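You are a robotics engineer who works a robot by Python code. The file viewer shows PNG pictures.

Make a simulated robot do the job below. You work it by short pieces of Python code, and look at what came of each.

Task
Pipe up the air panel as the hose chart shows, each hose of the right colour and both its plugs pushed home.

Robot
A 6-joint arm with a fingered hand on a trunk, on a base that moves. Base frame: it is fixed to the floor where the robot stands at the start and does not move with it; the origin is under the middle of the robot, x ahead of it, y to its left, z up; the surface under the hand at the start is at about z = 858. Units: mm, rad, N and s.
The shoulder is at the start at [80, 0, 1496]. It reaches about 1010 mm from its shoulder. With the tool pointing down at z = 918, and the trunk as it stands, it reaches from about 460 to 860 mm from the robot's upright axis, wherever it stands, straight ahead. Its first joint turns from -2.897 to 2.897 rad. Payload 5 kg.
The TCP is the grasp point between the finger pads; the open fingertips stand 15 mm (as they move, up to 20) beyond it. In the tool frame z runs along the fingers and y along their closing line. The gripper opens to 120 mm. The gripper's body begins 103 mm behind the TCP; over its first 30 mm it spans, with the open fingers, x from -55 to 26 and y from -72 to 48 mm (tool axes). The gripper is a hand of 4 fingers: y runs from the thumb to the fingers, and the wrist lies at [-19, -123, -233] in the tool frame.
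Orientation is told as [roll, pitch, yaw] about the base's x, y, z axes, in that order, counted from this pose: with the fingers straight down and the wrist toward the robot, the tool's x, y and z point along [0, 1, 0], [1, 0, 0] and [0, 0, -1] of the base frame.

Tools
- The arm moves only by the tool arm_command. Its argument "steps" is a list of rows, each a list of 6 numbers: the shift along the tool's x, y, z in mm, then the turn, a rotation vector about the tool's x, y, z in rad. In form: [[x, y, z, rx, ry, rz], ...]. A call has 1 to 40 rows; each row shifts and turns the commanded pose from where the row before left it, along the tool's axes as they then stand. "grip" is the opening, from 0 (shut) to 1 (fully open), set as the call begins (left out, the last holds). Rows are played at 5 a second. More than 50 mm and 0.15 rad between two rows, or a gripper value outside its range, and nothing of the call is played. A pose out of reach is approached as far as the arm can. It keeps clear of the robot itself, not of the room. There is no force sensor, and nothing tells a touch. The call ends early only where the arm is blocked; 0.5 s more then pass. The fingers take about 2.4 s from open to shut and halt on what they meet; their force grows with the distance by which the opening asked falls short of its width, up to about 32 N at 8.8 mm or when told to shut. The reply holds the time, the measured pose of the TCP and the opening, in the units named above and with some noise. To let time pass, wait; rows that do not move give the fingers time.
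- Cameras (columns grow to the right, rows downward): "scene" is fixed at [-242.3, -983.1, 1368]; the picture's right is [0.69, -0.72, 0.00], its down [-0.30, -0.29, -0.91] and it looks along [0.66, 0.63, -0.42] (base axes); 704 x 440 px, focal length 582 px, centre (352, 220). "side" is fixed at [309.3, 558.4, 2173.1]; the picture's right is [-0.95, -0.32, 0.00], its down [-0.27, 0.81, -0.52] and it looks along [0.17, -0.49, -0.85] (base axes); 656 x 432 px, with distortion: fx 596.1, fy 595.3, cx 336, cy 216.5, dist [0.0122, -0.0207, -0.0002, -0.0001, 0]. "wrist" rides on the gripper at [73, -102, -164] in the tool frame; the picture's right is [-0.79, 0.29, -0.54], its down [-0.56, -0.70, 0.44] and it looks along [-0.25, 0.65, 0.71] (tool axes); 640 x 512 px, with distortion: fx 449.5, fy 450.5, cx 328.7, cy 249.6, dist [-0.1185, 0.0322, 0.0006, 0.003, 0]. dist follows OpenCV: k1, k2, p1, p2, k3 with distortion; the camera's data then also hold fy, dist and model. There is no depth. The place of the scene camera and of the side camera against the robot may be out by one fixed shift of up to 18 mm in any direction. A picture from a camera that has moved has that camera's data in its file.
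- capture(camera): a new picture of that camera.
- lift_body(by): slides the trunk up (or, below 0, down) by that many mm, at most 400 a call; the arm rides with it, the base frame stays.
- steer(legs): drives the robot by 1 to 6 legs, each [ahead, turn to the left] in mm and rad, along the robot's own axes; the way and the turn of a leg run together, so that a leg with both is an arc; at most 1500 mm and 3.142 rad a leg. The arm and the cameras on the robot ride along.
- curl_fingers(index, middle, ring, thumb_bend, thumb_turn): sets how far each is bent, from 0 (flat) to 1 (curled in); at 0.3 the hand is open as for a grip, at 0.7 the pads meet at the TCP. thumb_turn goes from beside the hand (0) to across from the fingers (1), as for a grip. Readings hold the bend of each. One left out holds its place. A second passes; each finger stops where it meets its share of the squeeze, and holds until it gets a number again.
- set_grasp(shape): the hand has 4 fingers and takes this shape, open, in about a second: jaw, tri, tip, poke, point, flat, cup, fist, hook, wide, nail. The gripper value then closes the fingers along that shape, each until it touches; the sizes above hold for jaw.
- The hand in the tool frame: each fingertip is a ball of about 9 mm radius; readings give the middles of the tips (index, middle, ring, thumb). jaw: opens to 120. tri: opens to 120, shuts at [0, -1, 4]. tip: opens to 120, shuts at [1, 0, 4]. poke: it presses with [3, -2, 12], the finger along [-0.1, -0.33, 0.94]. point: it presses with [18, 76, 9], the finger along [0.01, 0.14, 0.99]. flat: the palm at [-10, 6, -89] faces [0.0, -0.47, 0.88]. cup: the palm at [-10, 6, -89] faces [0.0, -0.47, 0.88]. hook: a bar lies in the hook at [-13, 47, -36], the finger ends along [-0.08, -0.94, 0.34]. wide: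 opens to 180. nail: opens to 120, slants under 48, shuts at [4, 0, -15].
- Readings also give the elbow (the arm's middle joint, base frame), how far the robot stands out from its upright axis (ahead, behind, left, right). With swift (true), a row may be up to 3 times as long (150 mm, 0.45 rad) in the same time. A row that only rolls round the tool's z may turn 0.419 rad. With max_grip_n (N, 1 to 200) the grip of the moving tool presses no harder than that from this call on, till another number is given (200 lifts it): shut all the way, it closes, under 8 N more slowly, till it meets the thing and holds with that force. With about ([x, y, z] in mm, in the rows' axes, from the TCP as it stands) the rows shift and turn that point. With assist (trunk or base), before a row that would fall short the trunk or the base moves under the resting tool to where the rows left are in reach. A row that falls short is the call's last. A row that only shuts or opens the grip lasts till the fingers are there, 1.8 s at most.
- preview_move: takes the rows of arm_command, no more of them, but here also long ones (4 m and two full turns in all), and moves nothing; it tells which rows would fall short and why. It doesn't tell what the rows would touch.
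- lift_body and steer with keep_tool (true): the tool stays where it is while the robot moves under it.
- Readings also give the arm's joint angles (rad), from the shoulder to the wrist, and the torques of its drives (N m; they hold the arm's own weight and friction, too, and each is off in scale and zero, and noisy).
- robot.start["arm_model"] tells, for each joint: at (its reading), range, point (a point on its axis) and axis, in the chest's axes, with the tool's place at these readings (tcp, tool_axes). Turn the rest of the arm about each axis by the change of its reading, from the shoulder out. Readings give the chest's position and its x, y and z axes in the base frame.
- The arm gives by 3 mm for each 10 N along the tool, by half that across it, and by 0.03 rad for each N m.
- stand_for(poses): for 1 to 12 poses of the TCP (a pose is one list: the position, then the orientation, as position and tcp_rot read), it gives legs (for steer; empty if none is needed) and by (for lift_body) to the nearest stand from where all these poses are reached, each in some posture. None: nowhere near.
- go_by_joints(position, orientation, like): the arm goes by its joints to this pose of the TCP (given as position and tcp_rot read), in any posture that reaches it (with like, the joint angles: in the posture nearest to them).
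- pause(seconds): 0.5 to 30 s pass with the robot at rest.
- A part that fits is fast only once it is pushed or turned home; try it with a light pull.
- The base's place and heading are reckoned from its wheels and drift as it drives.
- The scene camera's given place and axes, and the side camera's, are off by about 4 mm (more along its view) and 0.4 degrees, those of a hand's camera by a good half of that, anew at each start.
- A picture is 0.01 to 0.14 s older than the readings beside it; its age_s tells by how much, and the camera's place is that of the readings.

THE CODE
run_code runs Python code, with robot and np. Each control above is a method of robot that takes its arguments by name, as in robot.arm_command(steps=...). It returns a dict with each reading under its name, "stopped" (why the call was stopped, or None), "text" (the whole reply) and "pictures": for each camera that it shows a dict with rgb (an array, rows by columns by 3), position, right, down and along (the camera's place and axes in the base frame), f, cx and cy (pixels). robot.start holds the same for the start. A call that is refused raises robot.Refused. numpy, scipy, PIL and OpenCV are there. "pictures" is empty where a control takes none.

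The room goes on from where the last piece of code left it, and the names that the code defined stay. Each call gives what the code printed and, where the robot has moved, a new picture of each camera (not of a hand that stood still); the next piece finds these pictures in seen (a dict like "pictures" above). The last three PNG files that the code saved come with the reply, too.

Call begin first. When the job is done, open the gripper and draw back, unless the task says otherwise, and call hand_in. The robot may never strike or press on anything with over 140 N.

Request:
begin()

```text
The code runs in /workdir/runs/start0.
time: 0.0
position: [489.1, -521.9, 1144.4]
tcp_rot: [0.001, 0.001, 0.0]
gripper_width: 119.5
shape: jaw
bend: [0.3, 0.3, 0.3, 0.3, 0.97]
fingertips: [[7.5, 67.9, 4.8], [-13.8, 69.5, 5.4], [-35.9, 68.5, 0.2], [-0.5, -69.0, 2.3]]
joint angles: [1.084, 0.75, 0.0, 1.398, 0.574, -1.773, -0.857]
joint torques: [-0.76, 24.17, 1.13, 8.52, 1.48, 1.17, 0.1]
elbow: [223.5, -272.0, 1225.7]
trunk travel left (down, up): [-775.0, 65.0]
robot x, y, heading: [2.6, -0.9, -0.002]
stands out: [581.0, 296.0, 338.0, 596.0]
chest position: [-0.4, -1.1, 1495.3]
chest axes: [[1.0, 0.0, -0.0001], [0.0, 1.0, 0.0002], [0.0001, -0.0002, 1.0]]
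at 0 s; pictures: scene, wrist, side
```

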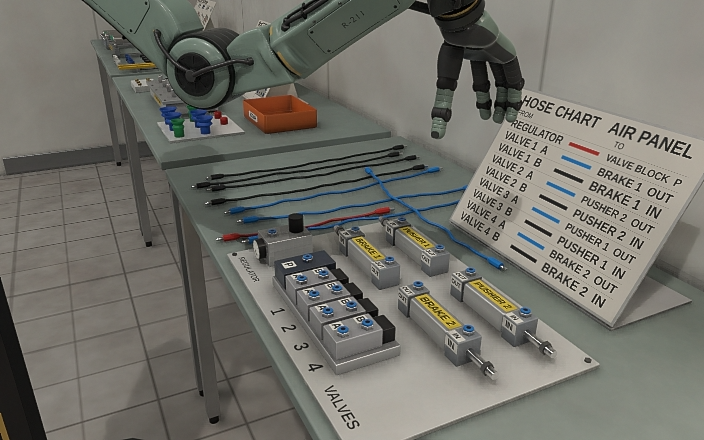

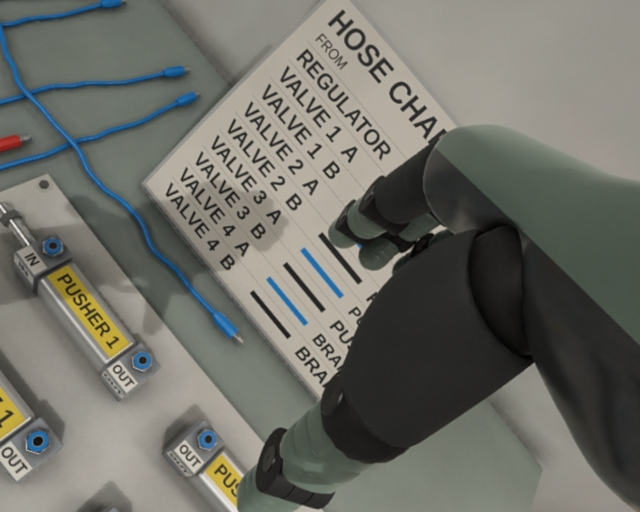

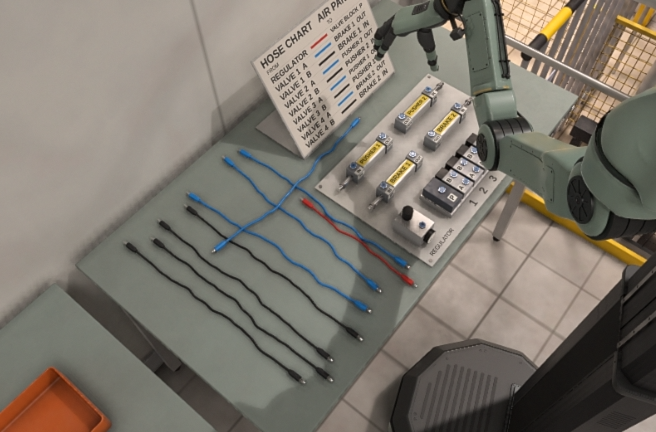

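```python
import numpy as np, cv2, os
from PIL import Image
s=robot.start
for k,v in s.items():
    if k!='pictures': print(k, v)
for k,p in s['pictures'].items():
    print(k,{a:b for a,b in p.items() if a!='rgb'})
    Image.fromarray(p['rgb']).resize((p['rgb'].shape[1]*2,p['rgb'].shape[0]*2),Image.LANCZOS).save(k+'.png')
print(os.getcwd(), os.listdir('.'))
import time
```

```text
stopped None
text time: 0.0
position: [489.1, -521.9, 1144.4]
tcp_rot: [0.001, 0.001, 0.0]
gripper_width: 119.5
shape: jaw
bend: [0.3, 0.3, 0.3, 0.3, 0.97]
fingertips: [[7.5, 67.9, 4.8], [-13.8, 69.5, 5.4], [-35.9, 68.5, 0.2], [-0.5, -69.0, 2.3]]
joint angles: [1.084, 0.75, 0.0, 1.398, 0.574, -1.773, -0.857]
joint torques: [-0.76, 24.17, 1.13, 8.52, 1.48, 1.17, 0.1]
elbow: [223.5, -272.0, 1225.7]
trunk travel left (down, up): [-775.0, 65.0]
robot x, y, heading: [2.6, -0.9, -0.002]
stands out: [581.0, 296.0, 338.0, 596.0]
chest position: [-0.4, -1.1, 1495.3]
chest axes: [[1.0, 0.0, -0.0001], [0.0, 1.0, 0.0002], [0.0001, -0.0002, 1.0]]
time 0.0
position [489.1, -521.9, 1144.4]
tcp_rot [0.001, 0.001, 0.0]
gripper_width 119.5
shape jaw
bend [0.3, 0.3, 0.3, 0.3, 0.97]
fingertips [[7.5, 67.9, 4.8], [-13.8, 69.5, 5.4], [-35.9, 68.5, 0.2], [-0.5, -69.0, 2.3]]
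joint angles [1.084, 0.75, 0.0, 1.398, 0.574, -1.773, -0.857]
joint torques [-0.76, 24.17, 1.13, 8.52, 1.48, 1.17, 0.1]
elbow [223.5, -272.0, 1225.7]
trunk travel left (down, up) [-775.0, 65.0]
robot x, y, heading [2.6, -0.9, -0.002]
stands out [581.0, 296.0, 338.0, 596.0]
chest position [-0.4, -1.1, 1495.3]
chest axes [[1.0, 0.0, -0.0001], [0.0, 1.0, 0.0002], [0.0001, -0.0002, 1.0]]
arm_model {'at': [1.0842, 0.75084, 0.0, 1.39871, 0.57386, -1.7736, -0.85696], 'range': [[-2.86234, 2.86234], [-1.15192, 2.16421], [0.0, 0.0], [0.03491, 2.56563], [-2.86234, 2.86234], [-2.00713, 2.00713], [-3.00197, 3.00197]], 'point': [[79.9, 0.3, 105.1], [79.9, 0.3, 0.1], [118.9, -73.4, -89.2], [223.0, -270.3, -271.1], [275.5, -369.5, -244.0], [366.0, -540.5, -117.6], [408.1, -540.5, -173.5]], 'axis': [[0.0001, -0.0002, -1.0], [-0.8839, -0.4676, 0.0], [0.0, 0.0, 0.0], [-0.8839, -0.4676, 0.0], [0.3914, -0.7399, 0.5471], [-0.6035, -0.6552, -0.4544], [0.6017, -0.0001, -0.7988]], 'slides': [False, False, False, False, False, False, False], 'tcp': [488.8, -521.1, -350.6], 'tool_axes': [[-0.0004, 1.0, -0.0005], [1.0, 0.0004, -0.0002], [-0.0002, -0.0005, -1.0]]}
scene {'position': array([-242.3, -983.1, 1368. ]), 'right': array([ 0.6911, -0.7227,  0.    ]), 'down': array([-0.3033, -0.2901, -0.9077]), 'along': array([ 0.656 ,  0.6273, -0.4197]), 'f': 582.1, 'cx': 352.0, 'cy': 220.0, 'age_s': 0.038}
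wrist {'position': array([ 386.5, -447.9, 1308. ]), 'right': array([ 0.2877, -0.7891,  0.5427]), 'down': array([-0.7009, -0.5596, -0.4421]), 'along': array([ 0.6526, -0.2532, -0.7142]), 'f': 449.5, 'cx': 328.7, 'cy': 249.6, 'fy': 450.5, 'dist': array([-0.1185,  0.0322,  0.0006,  0.003 ,  0.    ]), 'model': 'radial', 'age_s': 0.025}
side {'position': array([ 309.3,  558.4, 2173.1]), 'right': array([-0.9473, -0.3205,  0.    ]), 'down': array([-0.2732,  0.8076, -0.5226]), 'along': array([ 0.1675, -0.495 , -0.8526]), 'f': 596.1, 'cx': 336.0, 'cy': 216.5, 'fy': 595.3, 'dist': array([ 0.0122, -0.0207, -0.0002, -0.0001,  0.    ]), 'model': 'radial', 'age_s': 0.035}
/workdir/runs/start0 ['now.json', 'wrist.png', '.link', '.new', '.mark', 'scene.png', '.shown', 'printed.txt', 'pics', 'side.png']
at 0 s; pictures: scene.png, wrist.png, side.png
```

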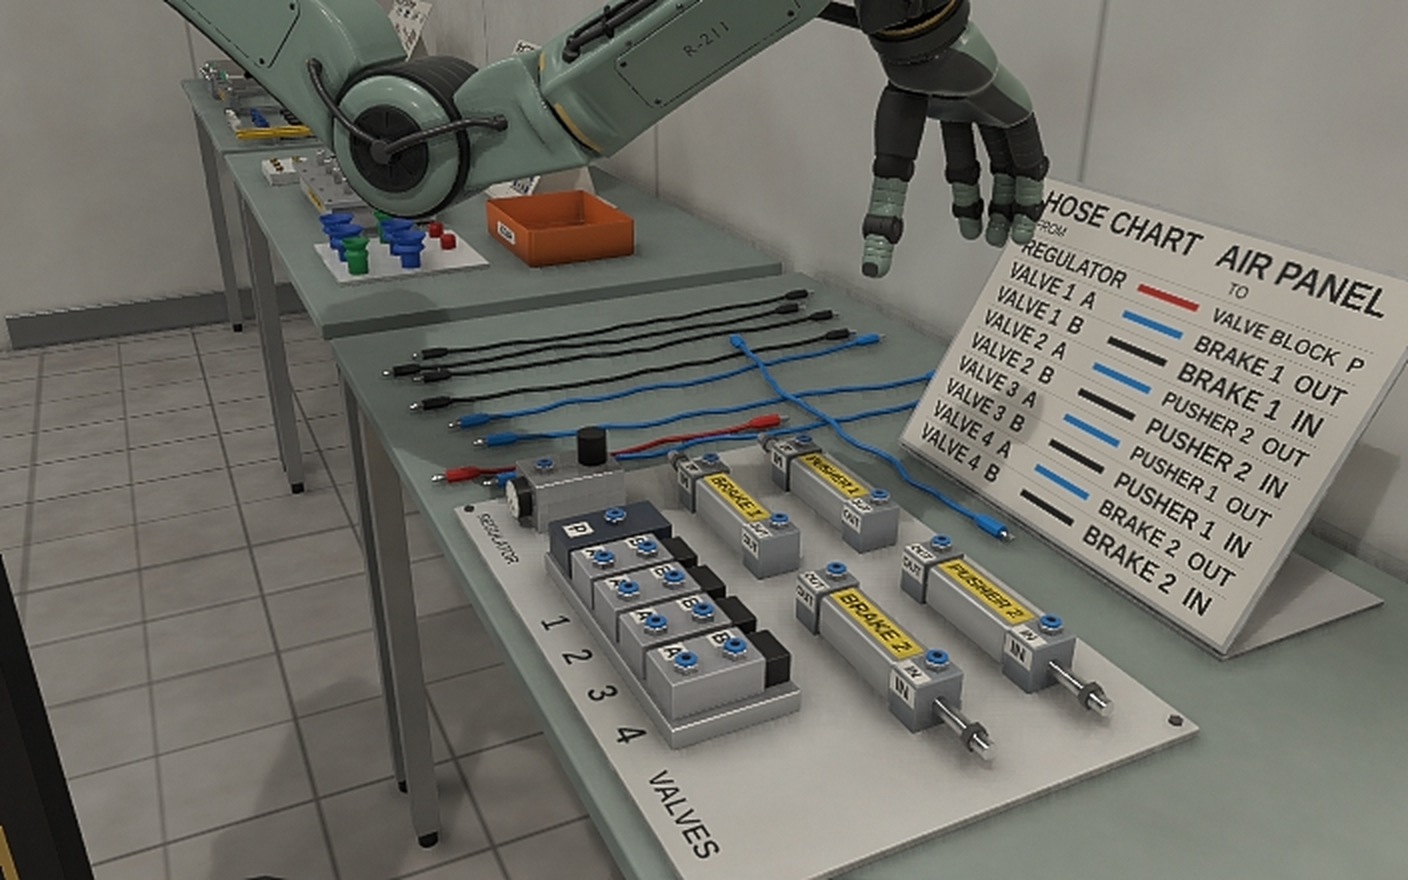

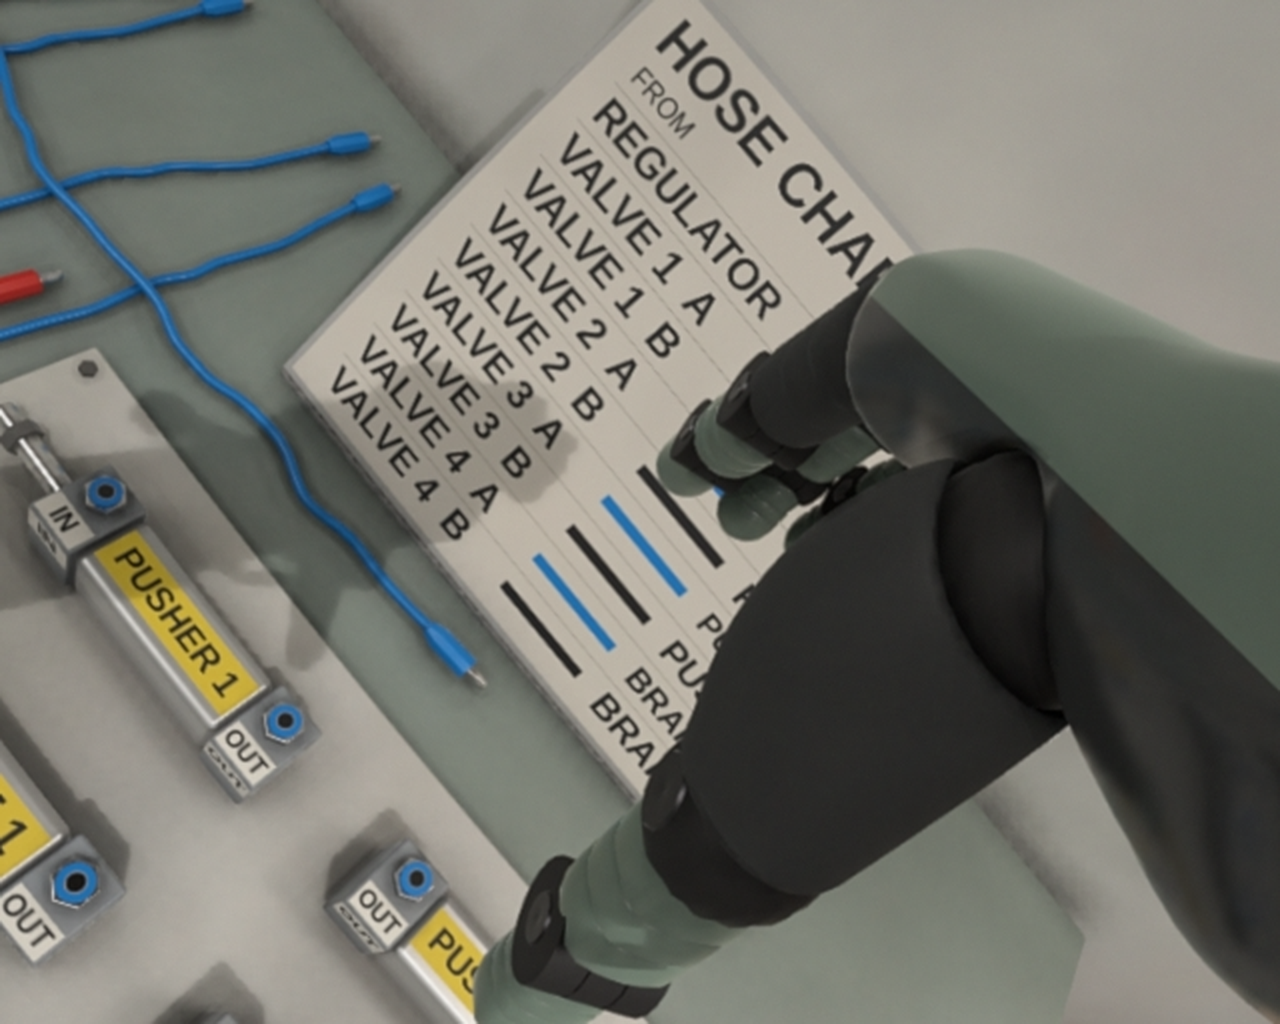

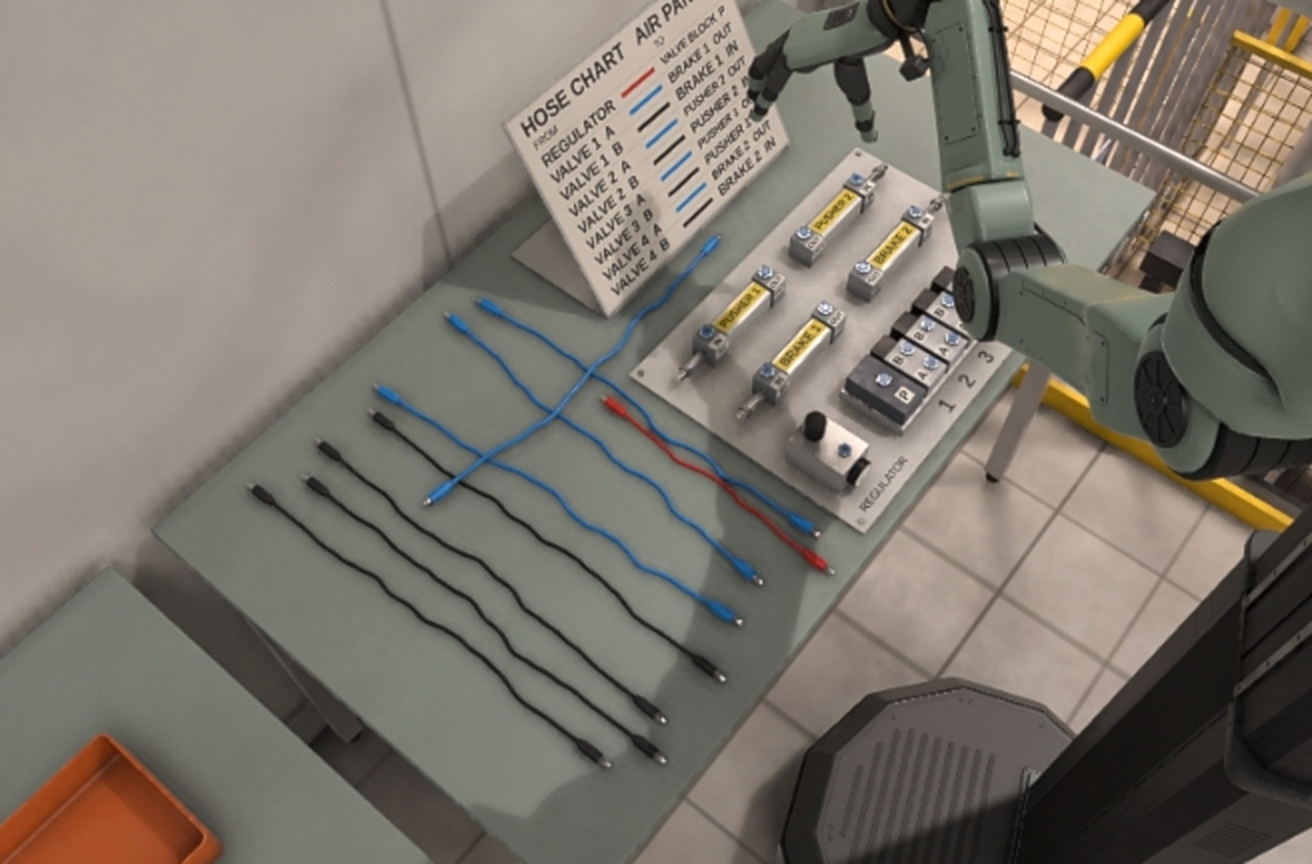

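```python
lib = r'''
import numpy as np, cv2, os, pickle, time
from PIL import Image, ImageDraw
from scipy.spatial.transform import Rotation as Rot
from scipy.optimize import least_squares
np.set_printoptions(precision=2, suppress=True, linewidth=160)
R0=np.array([[0,1,0],[1,0,0],[0,0,-1.]]).T
def rpy2R(r): return Rot.from_euler('xyz',r).as_matrix()@R0
def R2rpy(R): return Rot.from_matrix(R@R0.T).as_euler('xyz')
def unit(v):
    v=np.array(v,float); return v/np.linalg.norm(v)
def camR(c):
    M=np.array([c['right'],c['down'],c['along']],float).T
    u,_,vt=np.linalg.svd(M); return u@vt
def camK(c): return np.array([[c['f'],0,c['cx']],[0,c.get('fy',c['f']),c['cy']],[0,0,1.]])
def camD(c): return np.array(c.get('dist',np.zeros(5)),float)
def proj(c,P):
    P=np.atleast_2d(np.array(P,float)); X=(P-np.array(c['position']))@camR(c)
    x=X[:,0]/X[:,2]; y=X[:,1]/X[:,2]; k1,k2,p1,p2,k3=camD(c); r2=x*x+y*y
    f=1+k1*r2+k2*r2*r2+k3*r2**3
    xd=x*f+2*p1*x*y+p2*(r2+2*x*x); yd=y*f+p1*(r2+2*y*y)+2*p2*x*y
    return np.stack([c['f']*xd+c['cx'],c.get('fy',c['f'])*yd+c['cy']],1)
def ray(c,uv):
    n=cv2.undistortPointsIter(np.array(uv,float).reshape(1,1,2),camK(c),camD(c),None,None,(3,50,1e-9)).ravel()
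    return np.array(c['position'],float), unit(camR(c)@np.array([n[0],n[1],1]))
def onz(c,uv,z):
    o,d=ray(c,uv); return o+d*(z-o[2])/d[2]
def tri(obs):
    A=np.zeros((3,3));b=np.zeros(3);rs=[]
    for c,uv in obs:
        o,d=ray(c,uv);M=np.eye(3)-np.outer(d,d);A+=M;b+=M@o;rs.append((o,M))
    P=np.linalg.solve(A,b)
    return P,[round(float(np.linalg.norm(M@(P-o))),1) for o,M in rs]
'''
open('lib1.py','w').write(lib); exec(lib)
S0=robot.start['pictures']
sc,sd,wr=S0['scene'],S0['side'],S0['wrist']
h=lambda x,y:((x-0.5)/2,(y-0.5)/2)
pts={'REG':[(543,463),(845,450)],'P':[(615,514),(883,380)],'1A':[(603,556),(931,363)],'1B':[(648,545),(907,349)],'2A':[(628,586),(953,339)],'2B':[(674,574),(927,325)],
'B1IN':[(711,458),(767,370)],'B1OUT':[(779,519),(824,308)],'P1IN':[(803,439),(706,331)],'P1OUT':[(879,494),(764,272)],'B2OUT':[(836,568),(862,268)],'B2IN':[(937,656),(915,213)],'P2OUT':[(941,541),(804,232)],'P2IN':[(1051,621),(856,180)],
'bluetip':[(1012,539),(720,234)],'redtip':[(432,478),(832,572)],'screw':[(468,509),(860,522)],'screw2':[(1175,720),(859,154)],'tabcorner':[(803,273),(152,529)]}
for k,(a,b) in pts.items(): print(k,*tri([(sc,h(*a)),(sd,h(*b))]))
for k,uv in {'P1IN':(105,492),'P1OUT':(285,721),'B1OUT':(76,882),'P2OUT':(416,878)}.items():
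    print(k,*tri([(sc,h(*pts[k][0])),(sd,h(*pts[k][1])),(wr,h(*uv))]))
for k,uv in {'k1a':(250,486),'k1b':(609,766),'k2a':(305,478),'k2b':(665,760),'k3a':(317,440),'k3b':(666,721),'k4a':(368,411),'k4b':(724,680),'b1a':(374,386),'b1b':(742,624),'b2a':(445,313),'b2b':(762,583),'b3a':(476,300),'b3b':(819,536),'ra':(601,396),'rb':(832,572),'b4a':(720,234),'b4b':(423,504),'t1':(152,529),'t2':(1155,190),'t3':(620,863),'t4':(1020,365),'ch1':(607,317),'ch2':(789,146),'ch3':(511,257)}.items():
    print(k,onz(sd,h(*uv),860))
```

```text
REG [ 346.23 -220.84  906.44] [2.8, 2.8]
P [ 326.6  -338.69  905.48] [2.3, 2.3]
1A [ 273.64 -383.74  906.07] [2.8, 2.8]
1B [ 308.82 -396.36  905.88] [1.8, 1.8]
2A [ 255.39 -430.74  906.72] [1.9, 1.9]
2B [ 292.29 -442.53  906.01] [2.1, 2.1]
B1IN [ 472.65 -310.99  897.65] [2.6, 2.6]
B1OUT [ 428.4  -432.58  896.61] [3.2, 3.2]
P1IN [ 566.65 -345.18  897.13] [3.0, 3.0]
P1OUT [ 522.79 -466.55  896.79] [2.3, 2.3]
B2OUT [ 397.43 -516.5   896.6 ] [2.4, 2.4]
B2IN [ 351.5  -638.82  896.41] [1.3, 1.3]
P2OUT [ 489.81 -552.58  897.16] [2.6, 2.6]
P2IN [ 446.08 -673.88  895.81] [1.3, 1.3]
bluetip [ 611.43 -552.44  848.76] [2.3, 2.3]
redtip [318.29 -80.75 853.23] [4.6, 4.6]
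screw [ 303.71 -158.68  852.67] [3.4, 3.4]
screw2 [ 459.03 -768.66  851.77] [2.1, 2.1]
tabcorner [1140.87  125.69  840.78] [0.3, 0.3]
P1IN [ 567.68 -345.53  897.13] [3.9, 2.1, 1.9]
P1OUT [ 522.83 -468.01  896.67] [3.3, 1.8, 2.0]
B1OUT [ 428.33 -433.34  896.48] [3.5, 2.9, 0.9]
P2OUT [ 490.16 -553.52  897.3 ] [3.5, 1.9, 1.7]
k1a [1045.19   39.51  860.  ]
k1b [495.59 226.22 860.  ]
k2a [985.31   7.07 860.  ]
k2b [439.27 200.16 860.  ]
k3a [997.25 -48.13 860.  ]
k3b [452.46 158.11 860.  ]
k4a [ 955.   -109.23  860.  ]
k4b [405.03  91.36 860.  ]
b1a [ 965.05 -147.33  860.  ]
b1b [405.49  19.09 860.  ]
b2a [ 926.3  -288.16  860.  ]
b2b [398.09 -38.92 860.  ]
b3a [ 894.98 -322.6   860.  ]
b3b [ 349.67 -121.69  860.  ]
ra [ 675.06 -228.77  860.  ]
rb [322.27 -79.86 860.  ]
b4a [ 610.56 -545.3   860.  ]
b4b [828.66  -6.64 860.  ]
t1 [1129.16  131.73  860.  ]
t2 [  28.53 -831.24  860.  ]
t3 [448.93 318.86 860.  ]
t4 [ 161.36 -454.91  860.  ]
ch1 [ 712.76 -353.24  860.  ]
ch2 [ 564.   -745.05  860.  ]
ch3 [ 878.85 -409.35  860.  ]
at 0 s; pictures: none, as the robot has not moved
```

```python
lib2 = r'''
AM=robot.start['arm_model']
Q0=np.array(AM['at']); QR=np.array(AM['range']); AX=np.array(AM['axis'],float); PT=np.array(AM['point'],float)
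JI=[0,1,3,4,5,6]
for j in JI: AX[j]/=np.linalg.norm(AX[j])
TCP0=np.array(AM['tcp']); TR0=np.array(AM['tool_axes']).T
def rodr(a,t):
    K=np.array([[0,-a[2],a[1]],[a[2],0,-a[0]],[-a[1],a[0],0]]); return np.eye(3)+np.sin(t)*K+(1-np.cos(t))*K@K
def fk(q,full=False):
    R=np.eye(3);t=np.zeros(3);pts=[];axs=[]
    for j in JI:
        pts.append(R@PT[j]+t);axs.append(R@AX[j])
        Rj=rodr(AX[j],q[j]-Q0[j]); tj=PT[j]-Rj@PT[j]
        t=R@tj+t; R=R@Rj
    if full: return R@TCP0+t,R@TR0,np.array(pts),np.array(axs)
    return R@TCP0+t,R@TR0
def rv(R): return cv2.Rodrigues(np.ascontiguousarray(R))[0].ravel()
def Rv(v): return cv2.Rodrigues(np.array(v,float))[0]
def ik(p,R,q,chest=None,it=40,lim=True):
    # p,R in base frame ; chest=(pos,Rmat)
    if chest is None: chest=CH()
    pc=chest[1].T@(np.array(p)-chest[0]); Rc=chest[1].T@R
    q=np.array(q,float)
    for i in range(it):
        pp,RR,pts,axs=fk(q,True)
        e=np.r_[pc-pp,300*rv(Rc@RR.T)]
        if np.linalg.norm(e)<0.05: break
        J=np.r_[np.cross(axs,pp-pts).T,300*axs.T]
        dq=np.linalg.solve(J.T@J+25*np.eye(6),J.T@e)
        m=np.abs(dq).max()
        if m>0.4: dq*=0.4/m
        q[JI]+=dq
        if lim: q=np.clip(q,QR[:,0],QR[:,1])
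    return q,np.linalg.norm(e)
def margin(q): return min(min(q[j]-QR[j,0],QR[j,1]-q[j]) for j in JI)
def CH():
    return np.array(LAST['chest position'],float),np.array(LAST['chest axes'],float).T
ANG=np.radians(-20.0)
U=np.array([np.cos(ANG),np.sin(ANG),0]);V=np.array([-np.sin(ANG),np.cos(ANG),0]);W=np.array([0,0,1.])
PM=np.array([U,V,W]).T
def B(u,v=None,z=None):
    return PM@(np.array(u,float) if v is None else np.array([u,v,z],float))
def Pn(p): return np.array(p,float)@PM
def hdir(az): 
    a=np.radians(az); return np.cos(a)*U+np.sin(a)*V
def Rtool(az,tilt,s):
    # tool z leans by tilt (deg) from straight down toward azimuth az (panel frame); s=+1: tool y is to the left of az (x leans down), s=-1: x leans up
    t=np.radians(tilt); z=-W*np.cos(t)+hdir(az)*np.sin(t); y=s*hdir(az+90); return np.array([np.cross(y,z),y,z]).T
'''
open('lib2.py','w').write(lib2); LAST=robot.start; exec(lib2)
print(fk(LAST['joint angles'])[0]+CH()[0])
rng=np.random.default_rng(0)
def allik(p,R,chest=None,n=14):
    out=[]
    for i in range(n):
        q=rng.uniform(QR[:,0],QR[:,1]) if i else np.array(LAST['joint angles'])
        if i: q[0]=rng.uniform(-1.2,1.6); q[1]=rng.uniform(0,1.5); q[3]=rng.uniform(.5,2)
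        q,e=ik(p,R,q,chest)
        if e<0.5 and not any(np.abs(q-o).max()<0.05 for o in out): out.append(q)
    return out
t=time.time()
for name,p in [('2B',B(426,-317,925)),('P2IN',B(650,-480,915)),('B1IN',B(550,-130,915))]:
  for s_ in (1,-1):
    for az in range(-180,180,45):
        o=allik(p,Rtool(az,45,s_),n=8)
        print(name,s_,az,[ (list(np.round(q[JI],1)),round(margin(q),2)) for q in o].__repr__().replace('np.float64',''))
print(time.time()-t)
```

```text
[ 488.46 -521.9  1143.96]
2B 1 -180 [([(0.8), (0.4), (1.1), (-0.9), (-1.8), (0.7)], (0.16)), ([(0.8), (0.4), (1.1), (2.2), (1.8), (-2.4)], (0.16))]
2B 1 -135 [([(0.7), (0.0), (1.7), (-0.9), (-1.3), (0.2)], (0.68)), ([(0.7), (0.0), (1.7), (2.2), (1.3), (-3.0)], (0.03))]
2B 1 -90 [([(1.0), (-0.2), (1.9), (-0.1), (-0.8), (-1.0)], (0.64))]
2B 1 -45 [([(1.5), (-0.1), (1.8), (0.9), (-1.3), (-2.2)], (0.68))]
2B 1 0 [([(1.5), (0.3), (1.3), (0.9), (-1.9), (-2.8)], (0.06)), ([(1.5), (0.3), (1.3), (-2.2), (1.9), (0.4)], (0.06))]
2B 1 45 []
2B 1 90 []
2B 1 135 []
2B -1 -180 []
2B -1 -135 []
2B -1 -90 [([(0.7), (0.3), (1.2), (-0.9), (-2.0), (2.9)], (0.05)), ([(0.7), (0.3), (1.2), (2.2), (2.0), (-0.2)], (0.05))]
2B -1 -45 [([(0.7), (-0.1), (1.8), (-0.9), (-1.3), (2.3)], (0.68))]
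2B -1 0 [([(1.3), (-0.2), (1.9), (0.1), (-0.7), (0.9)], (0.68))]
2B -1 45 [([(1.6), (0.1), (1.6), (0.9), (-1.3), (-0.3)], (0.7))]
2B -1 90 [([(1.5), (0.5), (0.9), (0.9), (-1.8), (-0.9)], (0.24)), ([(1.5), (0.5), (0.9), (-2.2), (1.8), (2.3)], (0.24))]
2B -1 135 []
P2IN 1 -180 []
P2IN 1 -135 []
P2IN 1 -90 [([(1.0), (0.5), (0.9), (-0.1), (-0.5), (-0.9)], (0.91))]
P2IN 1 -45 [([(1.3), (0.7), (0.6), (1.0), (-0.9), (-2.5)], (0.55)), ([(1.3), (0.7), (0.6), (-2.1), (0.9), (0.7)], (0.56))]
P2IN 1 0 []
P2IN 1 45 []
P2IN 1 90 []
P2IN 1 135 []
P2IN -1 -180 []
P2IN -1 -135 []
P2IN -1 -90 []
P2IN -1 -45 [([(0.8), (0.8), (0.4), (-1.1), (-1.0), (2.7)], (0.32)), ([(0.9), (0.8), (0.4), (2.1), (1.0), (-0.5)], (0.39))]
P2IN -1 0 [([(1.1), (0.5), (1.0), (-0.1), (-0.5), (1.1)], (0.92))]
P2IN -1 45 []
P2IN -1 90 []
P2IN -1 135 []
B1IN 1 -180 [([(0.4), (0.8), (0.5), (-0.7), (-1.9), (1.2)], (0.1))]
B1IN 1 -135 [([(0.3), (0.3), (1.3), (-1.0), (-1.6), (0.5)], (0.38)), ([(0.3), (0.3), (1.3), (2.2), (1.6), (-2.6)], (0.38))]
B1IN 1 -90 [([(0.4), (-0.1), (1.8), (-0.7), (-1.0), (-0.1)], (0.79))]
B1IN 1 -45 [([(0.8), (-0.2), (1.9), (0.5), (-0.9), (-1.7)], (0.7)), ([(0.8), (-0.2), (1.9), (-2.6), (0.9), (1.5)], (0.25))]
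B1IN 1 0 [([(1.1), (0.1), (1.6), (1.0), (-1.6), (-2.5)], (0.41)), ([(1.1), (0.1), (1.6), (-2.2), (1.6), (0.7)], (0.41))]
B1IN 1 45 []
B1IN 1 90 []
B1IN 1 135 []
B1IN -1 -180 []
B1IN -1 -135 []
B1IN -1 -90 []
B1IN -1 -45 [([(0.2), (0.1), (1.4), (-1.0), (-1.7), (2.7)], (0.29)), ([(0.2), (0.1), (1.4), (2.2), (1.7), (-0.5)], (0.29))]
B1IN -1 0 [([(0.5), (-0.2), (1.8), (-0.7), (-0.9), (2.0)], (0.75)), ([(0.5), (-0.2), (1.8), (2.4), (0.9), (-1.2)], (0.45))]
B1IN -1 45 [([(1.0), (-0.1), (1.8), (0.7), (-0.9), (0.2)], (0.81)), ([(1.0), (-0.1), (1.8), (-2.5), (0.9), (-3.0)], (0.04))]
B1IN -1 90 [([(1.1), (0.3), (1.3), (1.0), (-1.5), (-0.5)], (0.5)), ([(1.1), (0.3), (1.3), (-2.2), (1.5), (2.6)], (0.39))]
B1IN -1 135 []
5.89294171333313
at 0 s; pictures: none, as the robot has not moved
```

```python
lib3 = r'''
def upd(r):
    global LAST
    LAST=r
    if r.get('stopped'): print('STOPPED:',r['stopped'])
    return r
def pose(r=None):
    r=r or LAST
    return np.array(r['position'],float),rpy2R(r['tcp_rot'])
def rows_for(p0,R0_,wps,step=30,astep=0.1):
    rows=[];p=p0.copy();R=R0_.copy()
    for (p1,R1) in wps:
        p1=np.array(p1,float); w=rv(R.T@R1); d=p1-p
        n=int(max(1,np.ceil(np.linalg.norm(d)/step-1e-6),np.ceil(np.linalg.norm(w)/astep-1e-6)))
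        dR=Rv(w/n)
        for i in range(n):
            rows.append([float(x) for x in np.r_[R.T@(d/n),w/n]]); R=R@dR
        p=p1
    return rows
def simpath(wps,q=None,p0=None,R0_=None,chest=None):
    q=np.array(LAST['joint angles'] if q is None else q,float)
    p=CMD[0].copy() if p0 is None else p0.copy(); R=CMD[1].copy() if R0_ is None else R0_.copy()
    worst=0;mm=9;jump=0
    for r in rows_for(p,R,wps,30,0.1):
        p=p+R@np.array(r[:3]); R=R@Rv(r[3:]); q2,e=ik(p,R,q,chest); jump=max(jump,np.abs(q2-q).max()); q=q2; worst=max(worst,e); mm=min(mm,margin(q))
    return q,worst,mm,jump
def path(wps,step=30,astep=0.1,check=True,tail=0,**kw):
    global CMD
    wps=[(np.array(p,float),R) for p,R in wps]
    if check:
        q,worst,mm,jump=simpath(wps)
        if worst>1 or jump>0.6: raise RuntimeError('path not reachable err %.1f margin %.2f jump %.2f q %s'%(worst,mm,jump,q))
    rows=rows_for(CMD[0],CMD[1],wps,step,astep)+[[0.]*6]*tail
    for i in range(0,len(rows),40):
        r=upd(robot.arm_command(steps=rows[i:i+40],**kw))
        if r.get('stopped'):
            CMD=pose(); print(r['text'][:300]); raise RuntimeError('stopped')
    CMD=(wps[-1][0].copy(),wps[-1][1].copy())
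    return r
def go(p=None,R=None,**kw):
    return path([(CMD[0] if p is None else p,CMD[1] if R is None else R)],**kw)
def rel(du=0,dv=0,dz=0,**kw): return go(CMD[0]+B(du,dv,dz),**kw)
def grip(g,n=1,**kw): return upd(robot.arm_command(steps=[[0.]*6]*n,grip=float(g),**kw))
def err():
    p,R=pose(); return Pn(p-CMD[0]),np.degrees(Pn(rv(R@CMD[1].T)))
def st():
    p,R=pose(); e=err()
    print('t',LAST['time'],'P',Pn(p),'err',e[0],e[1],'w',LAST['gripper_width'],'q',np.array(LAST['joint angles'])[JI],'chest z',LAST['chest position'][2])
def cap(name):
    r=robot.capture(camera=name); c=dict(r['pictures'][name])
    if 'position' in r and 'tcp_rot' in r:
        c['tcp']=pose(r); c['tips']=np.array(r['fingertips']); c['q']=np.array(r['joint angles']); upd(r)
    return c
def crop(c,uv,hw=60,sc=5,hh=None,gain=1.0):
    hh=hh or hw
    im=c['rgb'] if isinstance(c,dict) else c
    M=np.array([[sc,0,-(uv[0]-hw)*sc],[0,sc,-(uv[1]-hh)*sc]],float)
    o=cv2.warpAffine(im,M,(int(2*hw*sc),int(2*hh*sc)),flags=cv2.INTER_CUBIC)
    return np.clip(o*gain,0,255).astype(np.uint8)
def save(name,*ims,cols=None):
    cols=cols or len(ims); H=max(i.shape[0] for i in ims); Wd=max(i.shape[1] for i in ims)
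    if cols==len(ims):
        o=np.hstack([np.pad(i,((0,H-i.shape[0]),(0,4),(0,0))) for i in ims])
    else:
        rws=-(-len(ims)//cols); o=np.zeros((rws*(H+4),cols*(Wd+4),3),np.uint8)
        for k,i in enumerate(ims): o[(k//cols)*(H+4):(k//cols)*(H+4)+i.shape[0],(k%cols)*(Wd+4):(k%cols)*(Wd+4)+i.shape[1]]=i
    Image.fromarray(o).save(name+'.png')
'''
open('lib3.py','w').write(lib3); exec(lib3)
CMD=pose()
r=go(B(480,-420,1130),Rtool(-90,0,1)); st()
print(r.keys(), r['pictures'].keys())
ims=[]
for sh in ['tip','tri','nail']:
    r=upd(robot.set_grasp(shape=sh)); print(sh,r['bend'],r['fingertips'],r['gripper_width'])
    r=grip(0.12); print(sh,r['bend'],r['fingertips'],r['gripper_width'],r['time'])
    c=cap('scene'); w=cap('wrist')
    ims.append(np.vstack([crop(c,proj(c,CMD[0]+[0,0,50])[0],80,3),crop(w,(360,360),150,1.6)]))
save('a',*ims)
print(c.keys())
```

```text
t 2.0 P [ 479.38 -418.9  1131.2 ] err [-0.62  1.1   1.2 ] [-0.29 -0.23 -0.11] w 119.7 q [ 1.38  0.58  1.68  0.56 -1.84 -0.76] chest z 1495.6
dict_keys(['stopped', 'text', 'time', 'position', 'tcp_rot', 'gripper_width', 'shape', 'bend', 'fingertips', 'joint angles', 'joint torques', 'elbow', "joints allow a turn about the tool's z of", 'trunk travel left (down, up)', 'robot x, y, heading', 'stands out', 'chest position', 'chest axes', 'pictures']) dict_keys([])
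tip [0.31, 0.92, 0.92, 0.3, 0.97] [[0.0, 67.6, 2.0], [-10.7, -3.4, -53.6], [-32.8, -8.7, -58.6], [-0.4, -70.3, 2.2]] 112.9
tip [0.65, 0.93, 0.95, 0.65, 1.0] [[2.7, 14.9, 3.8], [-11.4, -3.3, -56.4], [-33.3, -7.9, -66.0], [0.3, -17.0, 3.0]] 14.5 5.9
tri [0.3, 0.35, 0.95, 0.34, 0.98] [[10.3, 67.9, 4.0], [-12.1, 62.2, 6.3], [-32.4, -8.0, -65.2], [0.3, -67.7, 1.6]] 110.2
tri [0.67, 0.66, 0.96, 0.65, 1.0] [[11.1, 13.8, 4.6], [-10.5, 15.3, 5.1], [-33.1, -8.1, -67.0], [-0.3, -14.6, 2.3]] 14.0 9.7
nail [0.31, 0.91, 0.95, 0.3, 0.97] [[1.2, 65.2, 3.4], [-11.9, -5.7, -51.0], [-32.7, -9.5, -64.5], [-0.5, -68.6, 3.2]] 111.8
nail [0.74, 0.94, 0.96, 0.48, 1.0] [[4.7, 12.2, -15.9], [-12.5, -4.0, -56.9], [-32.8, -9.0, -67.3], [3.0, -16.9, -18.8]] 13.2 13.3
dict_keys(['position', 'right', 'down', 'along', 'f', 'cx', 'cy', 'age_s', 'rgb'])
at 13 s; pictures: scene, wrist, side, a.png
```

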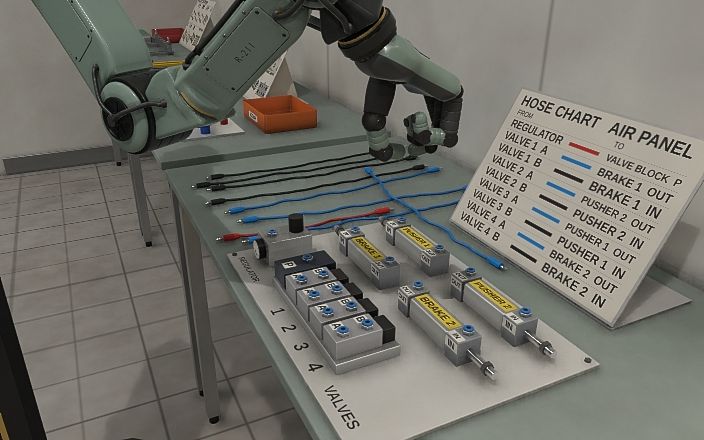

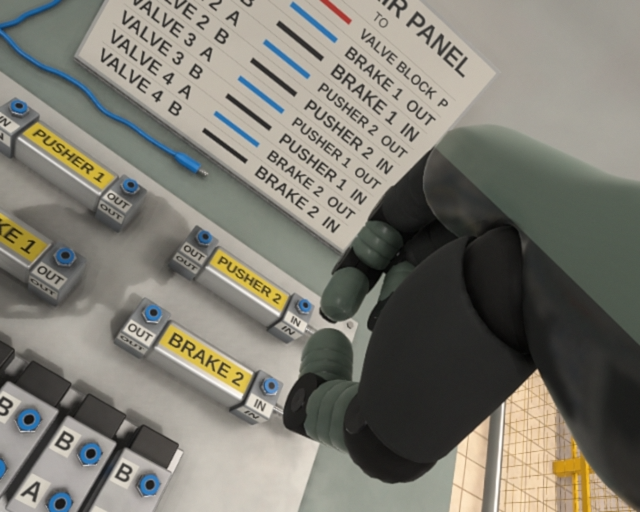

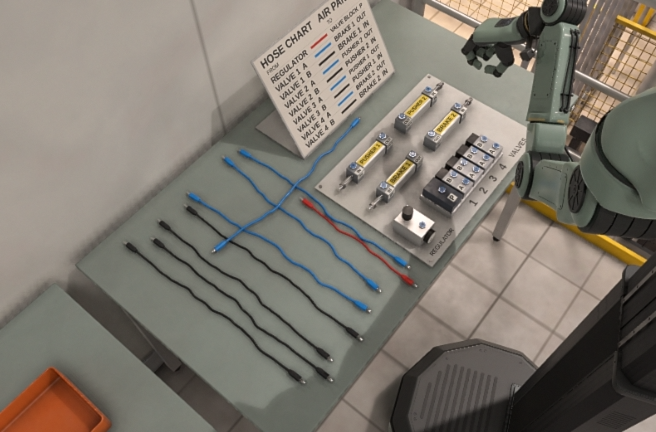

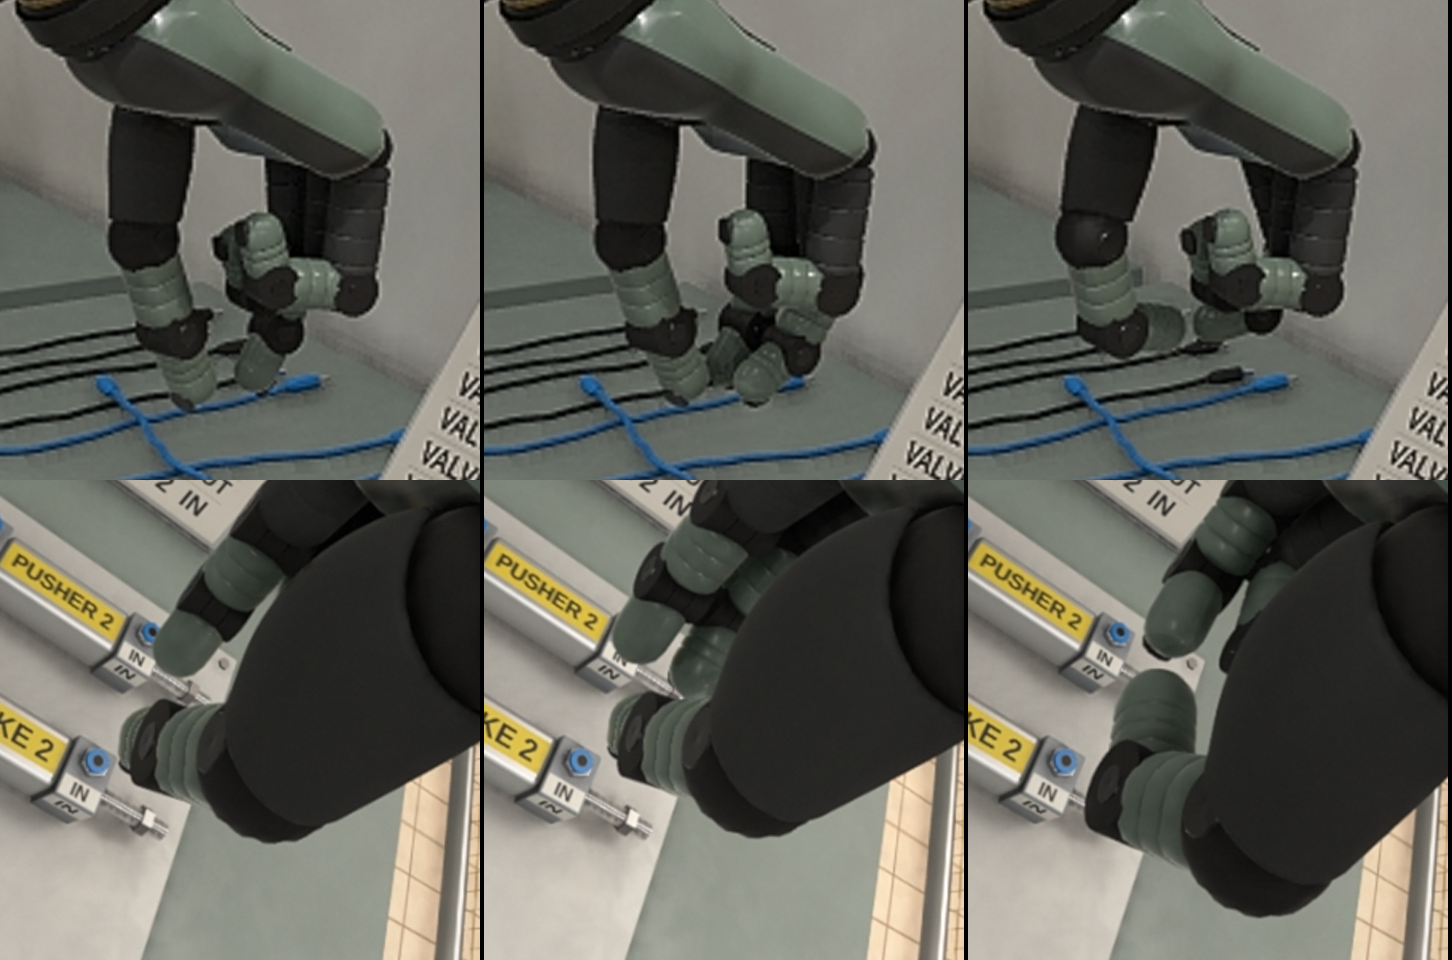

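```python
r=upd(robot.set_grasp(shape='tip')); r=grip(0.35)
r=robot.capture(camera='wrist'); print(r.keys(), r['text'])
P=[];RR=[];Q=[];T=[]
for i in range(10):
    r=upd(robot.arm_command(steps=[[0.]*6])); e=err(); P.append(np.r_[e[0],e[1]]); Q.append(r['joint angles']); T.append(r['joint torques'])
print(np.array(P)); print(np.std(Q,0)*1000, np.std(T,0), r['time'])
C=[]
for i in range(8):
    r=robot.capture(camera='wrist'); c=r['pictures']['wrist']; C.append(np.r_[c['position'],c['along']*1000])
print(np.array(C), r.get('time'))
print(LAST['text'])
```

```text
dict_keys(['stopped', 'text', 'taken', 'pictures']) taken
[[-0.16  0.73  0.8  -0.17 -0.17 -0.05]
 [-0.16  0.73  0.8  -0.17 -0.17 -0.05]
 [-0.16  0.73  0.8  -0.17 -0.17 -0.05]
 [-0.16  0.73  0.8  -0.17 -0.17 -0.05]
 [-0.16  0.73  0.8  -0.17 -0.17 -0.05]
 [-0.16  0.73  0.8  -0.17 -0.17 -0.05]
 [-0.16  0.73  0.8  -0.17 -0.17 -0.05]
 [-0.16  0.73  0.8  -0.17 -0.17 -0.05]
 [-0.16  0.73  0.8  -0.17 -0.17 -0.05]
 [-0.16  0.73  0.8  -0.17 -0.17 -0.05]]
[0. 0. 0. 0. 0. 0. 0.] [0.27 0.46 0.44 0.24 0.08 0.04 0.06] 19.4
[[ 237.3 -453.7 1292.6  528.8 -464.9 -710.1]
 [ 237.3 -453.7 1292.6  528.8 -464.9 -710.1]
 [ 237.3 -453.7 1292.6  528.8 -464.9 -710.1]
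 [ 237.3 -453.7 1292.6  528.8 -464.9 -710.1]
 [ 237.3 -453.7 1292.6  528.8 -464.9 -710.1]
 [ 237.3 -453.7 1292.6  528.8 -464.9 -710.1]
 [ 237.3 -453.7 1292.6  528.8 -464.9 -710.1]
 [ 237.3 -453.7 1292.6  528.8 -464.9 -710.1]] None
time: 19.4
position: [307.5, -558.1, 1130.8]
tcp_rot: [-0.003, -0.003, -0.35]
gripper_width: 40.2
shape: tip
bend: [0.55, 0.93, 0.95, 0.56, 1.0]
fingertips: [[0.6, 29.4, 5.4], [-12.2, -3.8, -56.3], [-32.6, -8.3, -64.2], [0.7, -31.2, 2.7]]
joint angles: [1.375, 0.583, 0.0, 1.679, 0.564, -1.838, -0.756]
joint torques: [-0.84, 20.55, 1.4, 8.36, 1.34, 1.34, 0.11]
elbow: [130.9, -250.4, 1175.7]
joints allow a turn about the tool's z of: [1.92, -0.524]
trunk travel left (down, up): [-775.0, 65.0]
robot x, y, heading: [2.6, -0.9, -0.002]
stands out: [368.0, 296.0, 338.0, 624.0]
chest position: [0.2, -0.3, 1495.9]
chest axes: [[1.0, 0.0, 0.0], [0.0, 1.0, 0.0002], [0.0, -0.0002, 1.0]]
at 19 s; pictures: scene, wrist, side
```

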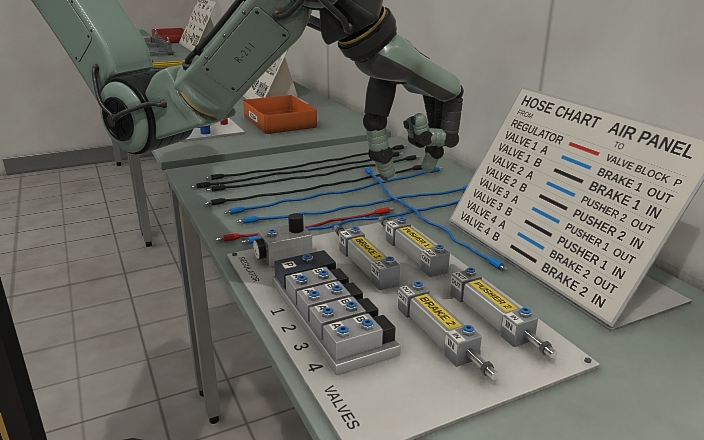

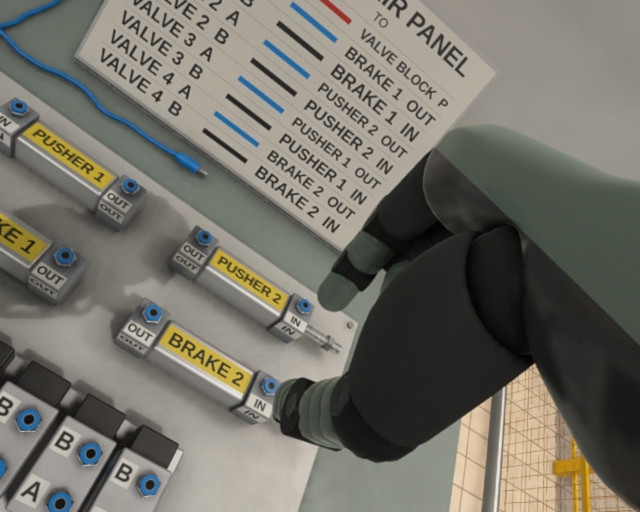

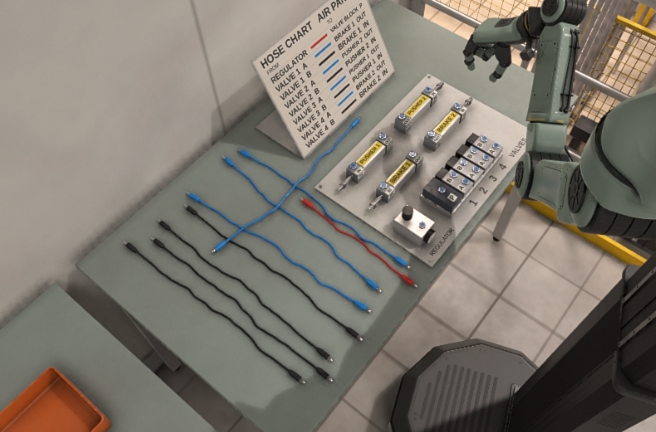

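```python
lib4 = r'''
def cap(name):
    r=robot.capture(camera=name); c=dict(r['pictures'][name])
    c['tcp']=pose(); c['cmd']=(CMD[0].copy(),CMD[1].copy()); c['tips']=np.array(LAST['fingertips']); c['q']=np.array(LAST['joint angles']); c['name']=name; c['t']=LAST['time']
    return c
def settle(n=2): return upd(robot.arm_command(steps=[[0.]*6]*n))
'''
open('lib4.py','w').write(lib4); exec(lib4)
PORT={'REG':(401,-89,906),'P':(423,-206.6,906),'1A':(388,-267,906),'1B':(426,-267,906),'2A':(388,-317,906),'2B':(426,-317,906),'3A':(388,-367,906),'3B':(426,-367,906),'4A':(388,-417,906),'4B':(426,-417,906),
'B1IN':(550.5,-130.6,897),'B1OUT':(550.5,-260,897),'B2OUT':(550,-350,897),'B2IN':(550,-480,897),'P1IN':(650.5,-130.6,897),'P1OUT':(650.5,-260,897),'P2OUT':(650,-351,897),'P2IN':(650,-481,897)}
PORT={k:B(*v) for k,v in PORT.items()}
SV=[]
c=cap('wrist'); SV.append(c)
p,R=c['tcp']; print('cam in tool',R.T@(c['position']-p),'\n',R.T@camR(c))
plan=[((470,-480,1020),(-90,0,1)),((420,-380,1010),(-90,0,1)),((600,-400,1010),(-90,0,1)),((600,-470,1010),(-60,0,1)),((600,-300,1010),(-60,30,1)),((450,-330,1000),(-60,45,1)),((480,-430,1000),(-75,45,1)),((440,-200,1010),(-60,30,1)),((500,-200,1020),(-90,0,1)),((450,-130,1020),(-120,0,1)),((550,-250,1010),(45,30,-1)),((450,-330,1000),(20,45,-1)),((580,-400,1000),(0,45,-1)),((430,-400,1000),(-10,45,-1))]
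q=LAST['joint angles'];p0,R_=CMD
for pp,o in plan:
    q,w_,m,j=simpath([(B(*pp),Rtool(*o))],q,p0,R_); p0,R_=B(*pp),Rtool(*o); print(pp,o,round(w_,1),round(m,2),round(j,2),q[JI])
```

```text
cam in tool [  73.51 -101.26 -162.33] 
 [[-0.79 -0.56 -0.25]
 [ 0.29 -0.7   0.65]
 [-0.54  0.44  0.71]]
(470, -480, 1020) (-90, 0, 1) 0.0 0.22 0.08 [ 1.44  0.59  1.31  0.56 -1.57 -1.  ]
(420, -380, 1010) (-90, 0, 1) 0.0 0.31 0.12 [ 1.44  0.31  1.74  0.57 -1.69 -0.92]
(600, -400, 1010) (-90, 0, 1) 0.0 0.35 0.09 [ 1.19  0.61  1.25  0.47 -1.41 -0.81]
(600, -470, 1010) (-60, 0, 1) 16.6 0.13 0.36 [ 1.28  1.16  0.17  0.66 -1.3  -1.63]
(600, -300, 1010) (-60, 30, 1) 1304.1 0.0 1.37 [ 1.36  2.16  0.03  1.69 -2.01 -3.  ]
(450, -330, 1000) (-60, 45, 1) 1214.1 0.0 1.11 [ 1.57  2.16  0.03  1.63 -2.01 -3.  ]
(480, -430, 1000) (-75, 45, 1) 1209.1 0.0 1.09 [ 1.61  2.16  0.03  1.26 -1.06 -3.  ]
(440, -200, 1010) (-60, 30, 1) 1251.4 0.0 1.07 [ 1.59  2.16  0.03  1.63 -2.01 -3.  ]
(500, -200, 1020) (-90, 0, 1) 1320.5 0.0 1.02 [ 1.4   2.16  0.03  1.16 -1.77 -3.  ]
(450, -130, 1020) (-120, 0, 1) 1354.8 0.0 3.09 [ 0.76 -0.14  2.33 -0.07 -1.55  0.09]
(550, -250, 1010) (45, 30, -1) 0.0 0.3 0.09 [ 1.12  0.11  1.89  0.42 -1.3   0.23]
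(450, -330, 1000) (20, 45, -1) 0.0 0.62 0.05 [ 1.42 -0.07  1.95  0.56 -1.07  0.36]
(580, -400, 1000) (0, 45, -1) 0.0 0.66 0.16 [ 1.1   0.17  1.66 -0.07 -0.86  1.11]
(430, -400, 1000) (-10, 45, -1) 0.0 0.61 0.07 [ 1.29 -0.08  1.96 -0.05 -0.9   1.09]
at 19 s; pictures: none, as the robot has not moved
```

```python
plan=[((470,-480,1020),(-90,0,1)),((420,-380,1010),(-90,0,1)),((600,-400,1010),(-90,0,1)),((600,-300,1010),(-60,30,1)),((450,-330,1000),(-60,45,1)),((480,-430,1000),(-75,45,1)),((440,-200,1010),(-60,30,1)),((500,-200,1020),(-90,0,1)),((450,-130,1020),(-120,0,1)),((550,-250,1010),(45,30,-1)),((450,-330,1000),(20,45,-1)),((580,-400,1000),(0,45,-1)),((430,-400,1000),(-10,45,-1))]
for pp,o in plan:
    try:
        go(B(*pp),Rtool(*o),step=40,astep=0.12); settle(3); st()
    except RuntimeError as e:
        print(pp,o,e); continue
    c=cap('wrist'); SV.append(c); p,R=c['tcp']; print('   cam in tool',R.T@(c['position']-p))
save('a',*[cv2.resize(c['rgb'],(400,320),interpolation=cv2.INTER_AREA) for c in SV[1:]],cols=4)
```

```text
t 21.4 P [ 469.81 -478.26 1020.3 ] err [-0.19  1.74  0.3 ] [-0.11 -0.11  0.  ] w 40.2 q [ 1.44  0.58  1.32  0.56 -1.57 -1.  ] chest z 1495.9
   cam in tool [  72.81 -101.95 -162.65]
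t 23.2 P [ 422.03 -381.78 1008.2 ] err [ 2.03 -1.78 -1.8 ] [-0.11 -0.06 -0.05] w 40.2 q [ 1.44  0.31  1.73  0.57 -1.69 -0.92] chest z 1496.7
   cam in tool [  72.63 -103.86 -163.95]
t 25.3 P [ 600.07 -400.52 1012.  ] err [ 0.07 -0.52  2.  ] [-0.23 -0.11  0.06] w 39.9 q [ 1.19  0.61  1.25  0.47 -1.41 -0.81] chest z 1496.7
   cam in tool [  74.06 -101.03 -163.6 ]
t 27.8 P [ 599.1  -299.88 1010.9 ] err [-0.9   0.12  0.9 ] [-0.09 -0.12  0.14] w 39.9 q [ 1.03  0.28  1.72  0.45 -1.32 -1.35] chest z 1495.8
   cam in tool [  73.15 -101.3  -164.46]
t 31.0 P [ 449.1  -328.09 1001.8 ] err [-0.9   1.91  1.8 ] [-0.12 -0.2   0.14] w 39.9 q [ 1.33 -0.06  2.01  0.65 -1.22 -1.77] chest z 1495.8
   cam in tool [  73.69 -101.13 -162.37]
t 32.9 P [ 480.15 -429.48 1000.6 ] err [0.15 0.52 0.6 ] [-0.1  -0.2   0.02] w 39.9 q [ 1.29  0.13  1.8   0.43 -1.05 -1.52] chest z 1495.5
   cam in tool [  73.79 -101.84 -164.37]
t 35.2 P [ 440.69 -198.87 1009.1 ] err [ 0.69  1.13 -0.9 ] [0.05 0.1  0.03] w 39.9 q [ 1.11 -0.15  2.24  0.49 -1.44 -1.37] chest z 1495.5
   cam in tool [  73.54 -102.74 -165.16]
t 37.8 P [ 499.72 -199.94 1021.2 ] err [-0.28  0.06  1.2 ] [-0.11 -0.    0.18] w 39.9 q [ 1.03  0.12  2.05  0.39 -1.63 -0.56] chest z 1495.8
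   cam in tool [  71.38 -103.03 -163.94]
t 39.9 P [ 450.93 -129.05 1020.4 ] err [0.93 0.95 0.4 ] [-0.14 -0.12  0.15] w 39.9 q [ 0.76 -0.14  2.33 -0.07 -1.54  0.09] chest z 1495.8
   cam in tool [  71.91 -103.55 -163.98]
t 42.1 P [ 548.31 -248.35 1009.7 ] err [-1.69  1.65 -0.3 ] [-0.02 -0.14 -0.15] w 39.9 q [ 1.12  0.1   1.89  0.42 -1.3   0.23] chest z 1495.8
   cam in tool [  72.21 -101.16 -163.65]
t 44.2 P [ 447.7  -326.89  999.9 ] err [-2.3   3.11 -0.1 ] [ 0.06  0.17 -0.18] w 39.9 q [ 1.42 -0.08  1.95  0.56 -1.07  0.37] chest z 1495.8
   cam in tool [  71.86 -100.63 -162.96]
t 47.5 P [ 578.54 -400.69 1000.1 ] err [-1.46 -0.69  0.1 ] [-0.17 -0.09 -0.12] w 40.1 q [ 1.1   0.17  1.66 -0.08 -0.86  1.12] chest z 1495.8
   cam in tool [  73.76 -102.83 -164.13]
t 49.5 P [ 428.82 -399.85  998.7 ] err [-1.18  0.15 -1.3 ] [-0.2  -0.12  0.02] w 40.1 q [ 1.29 -0.09  1.96 -0.05 -0.9   1.09] chest z 1495.9
   cam in tool [  71.76 -102.09 -163.81]
at 50 s; pictures: scene, wrist, side, a.png
```

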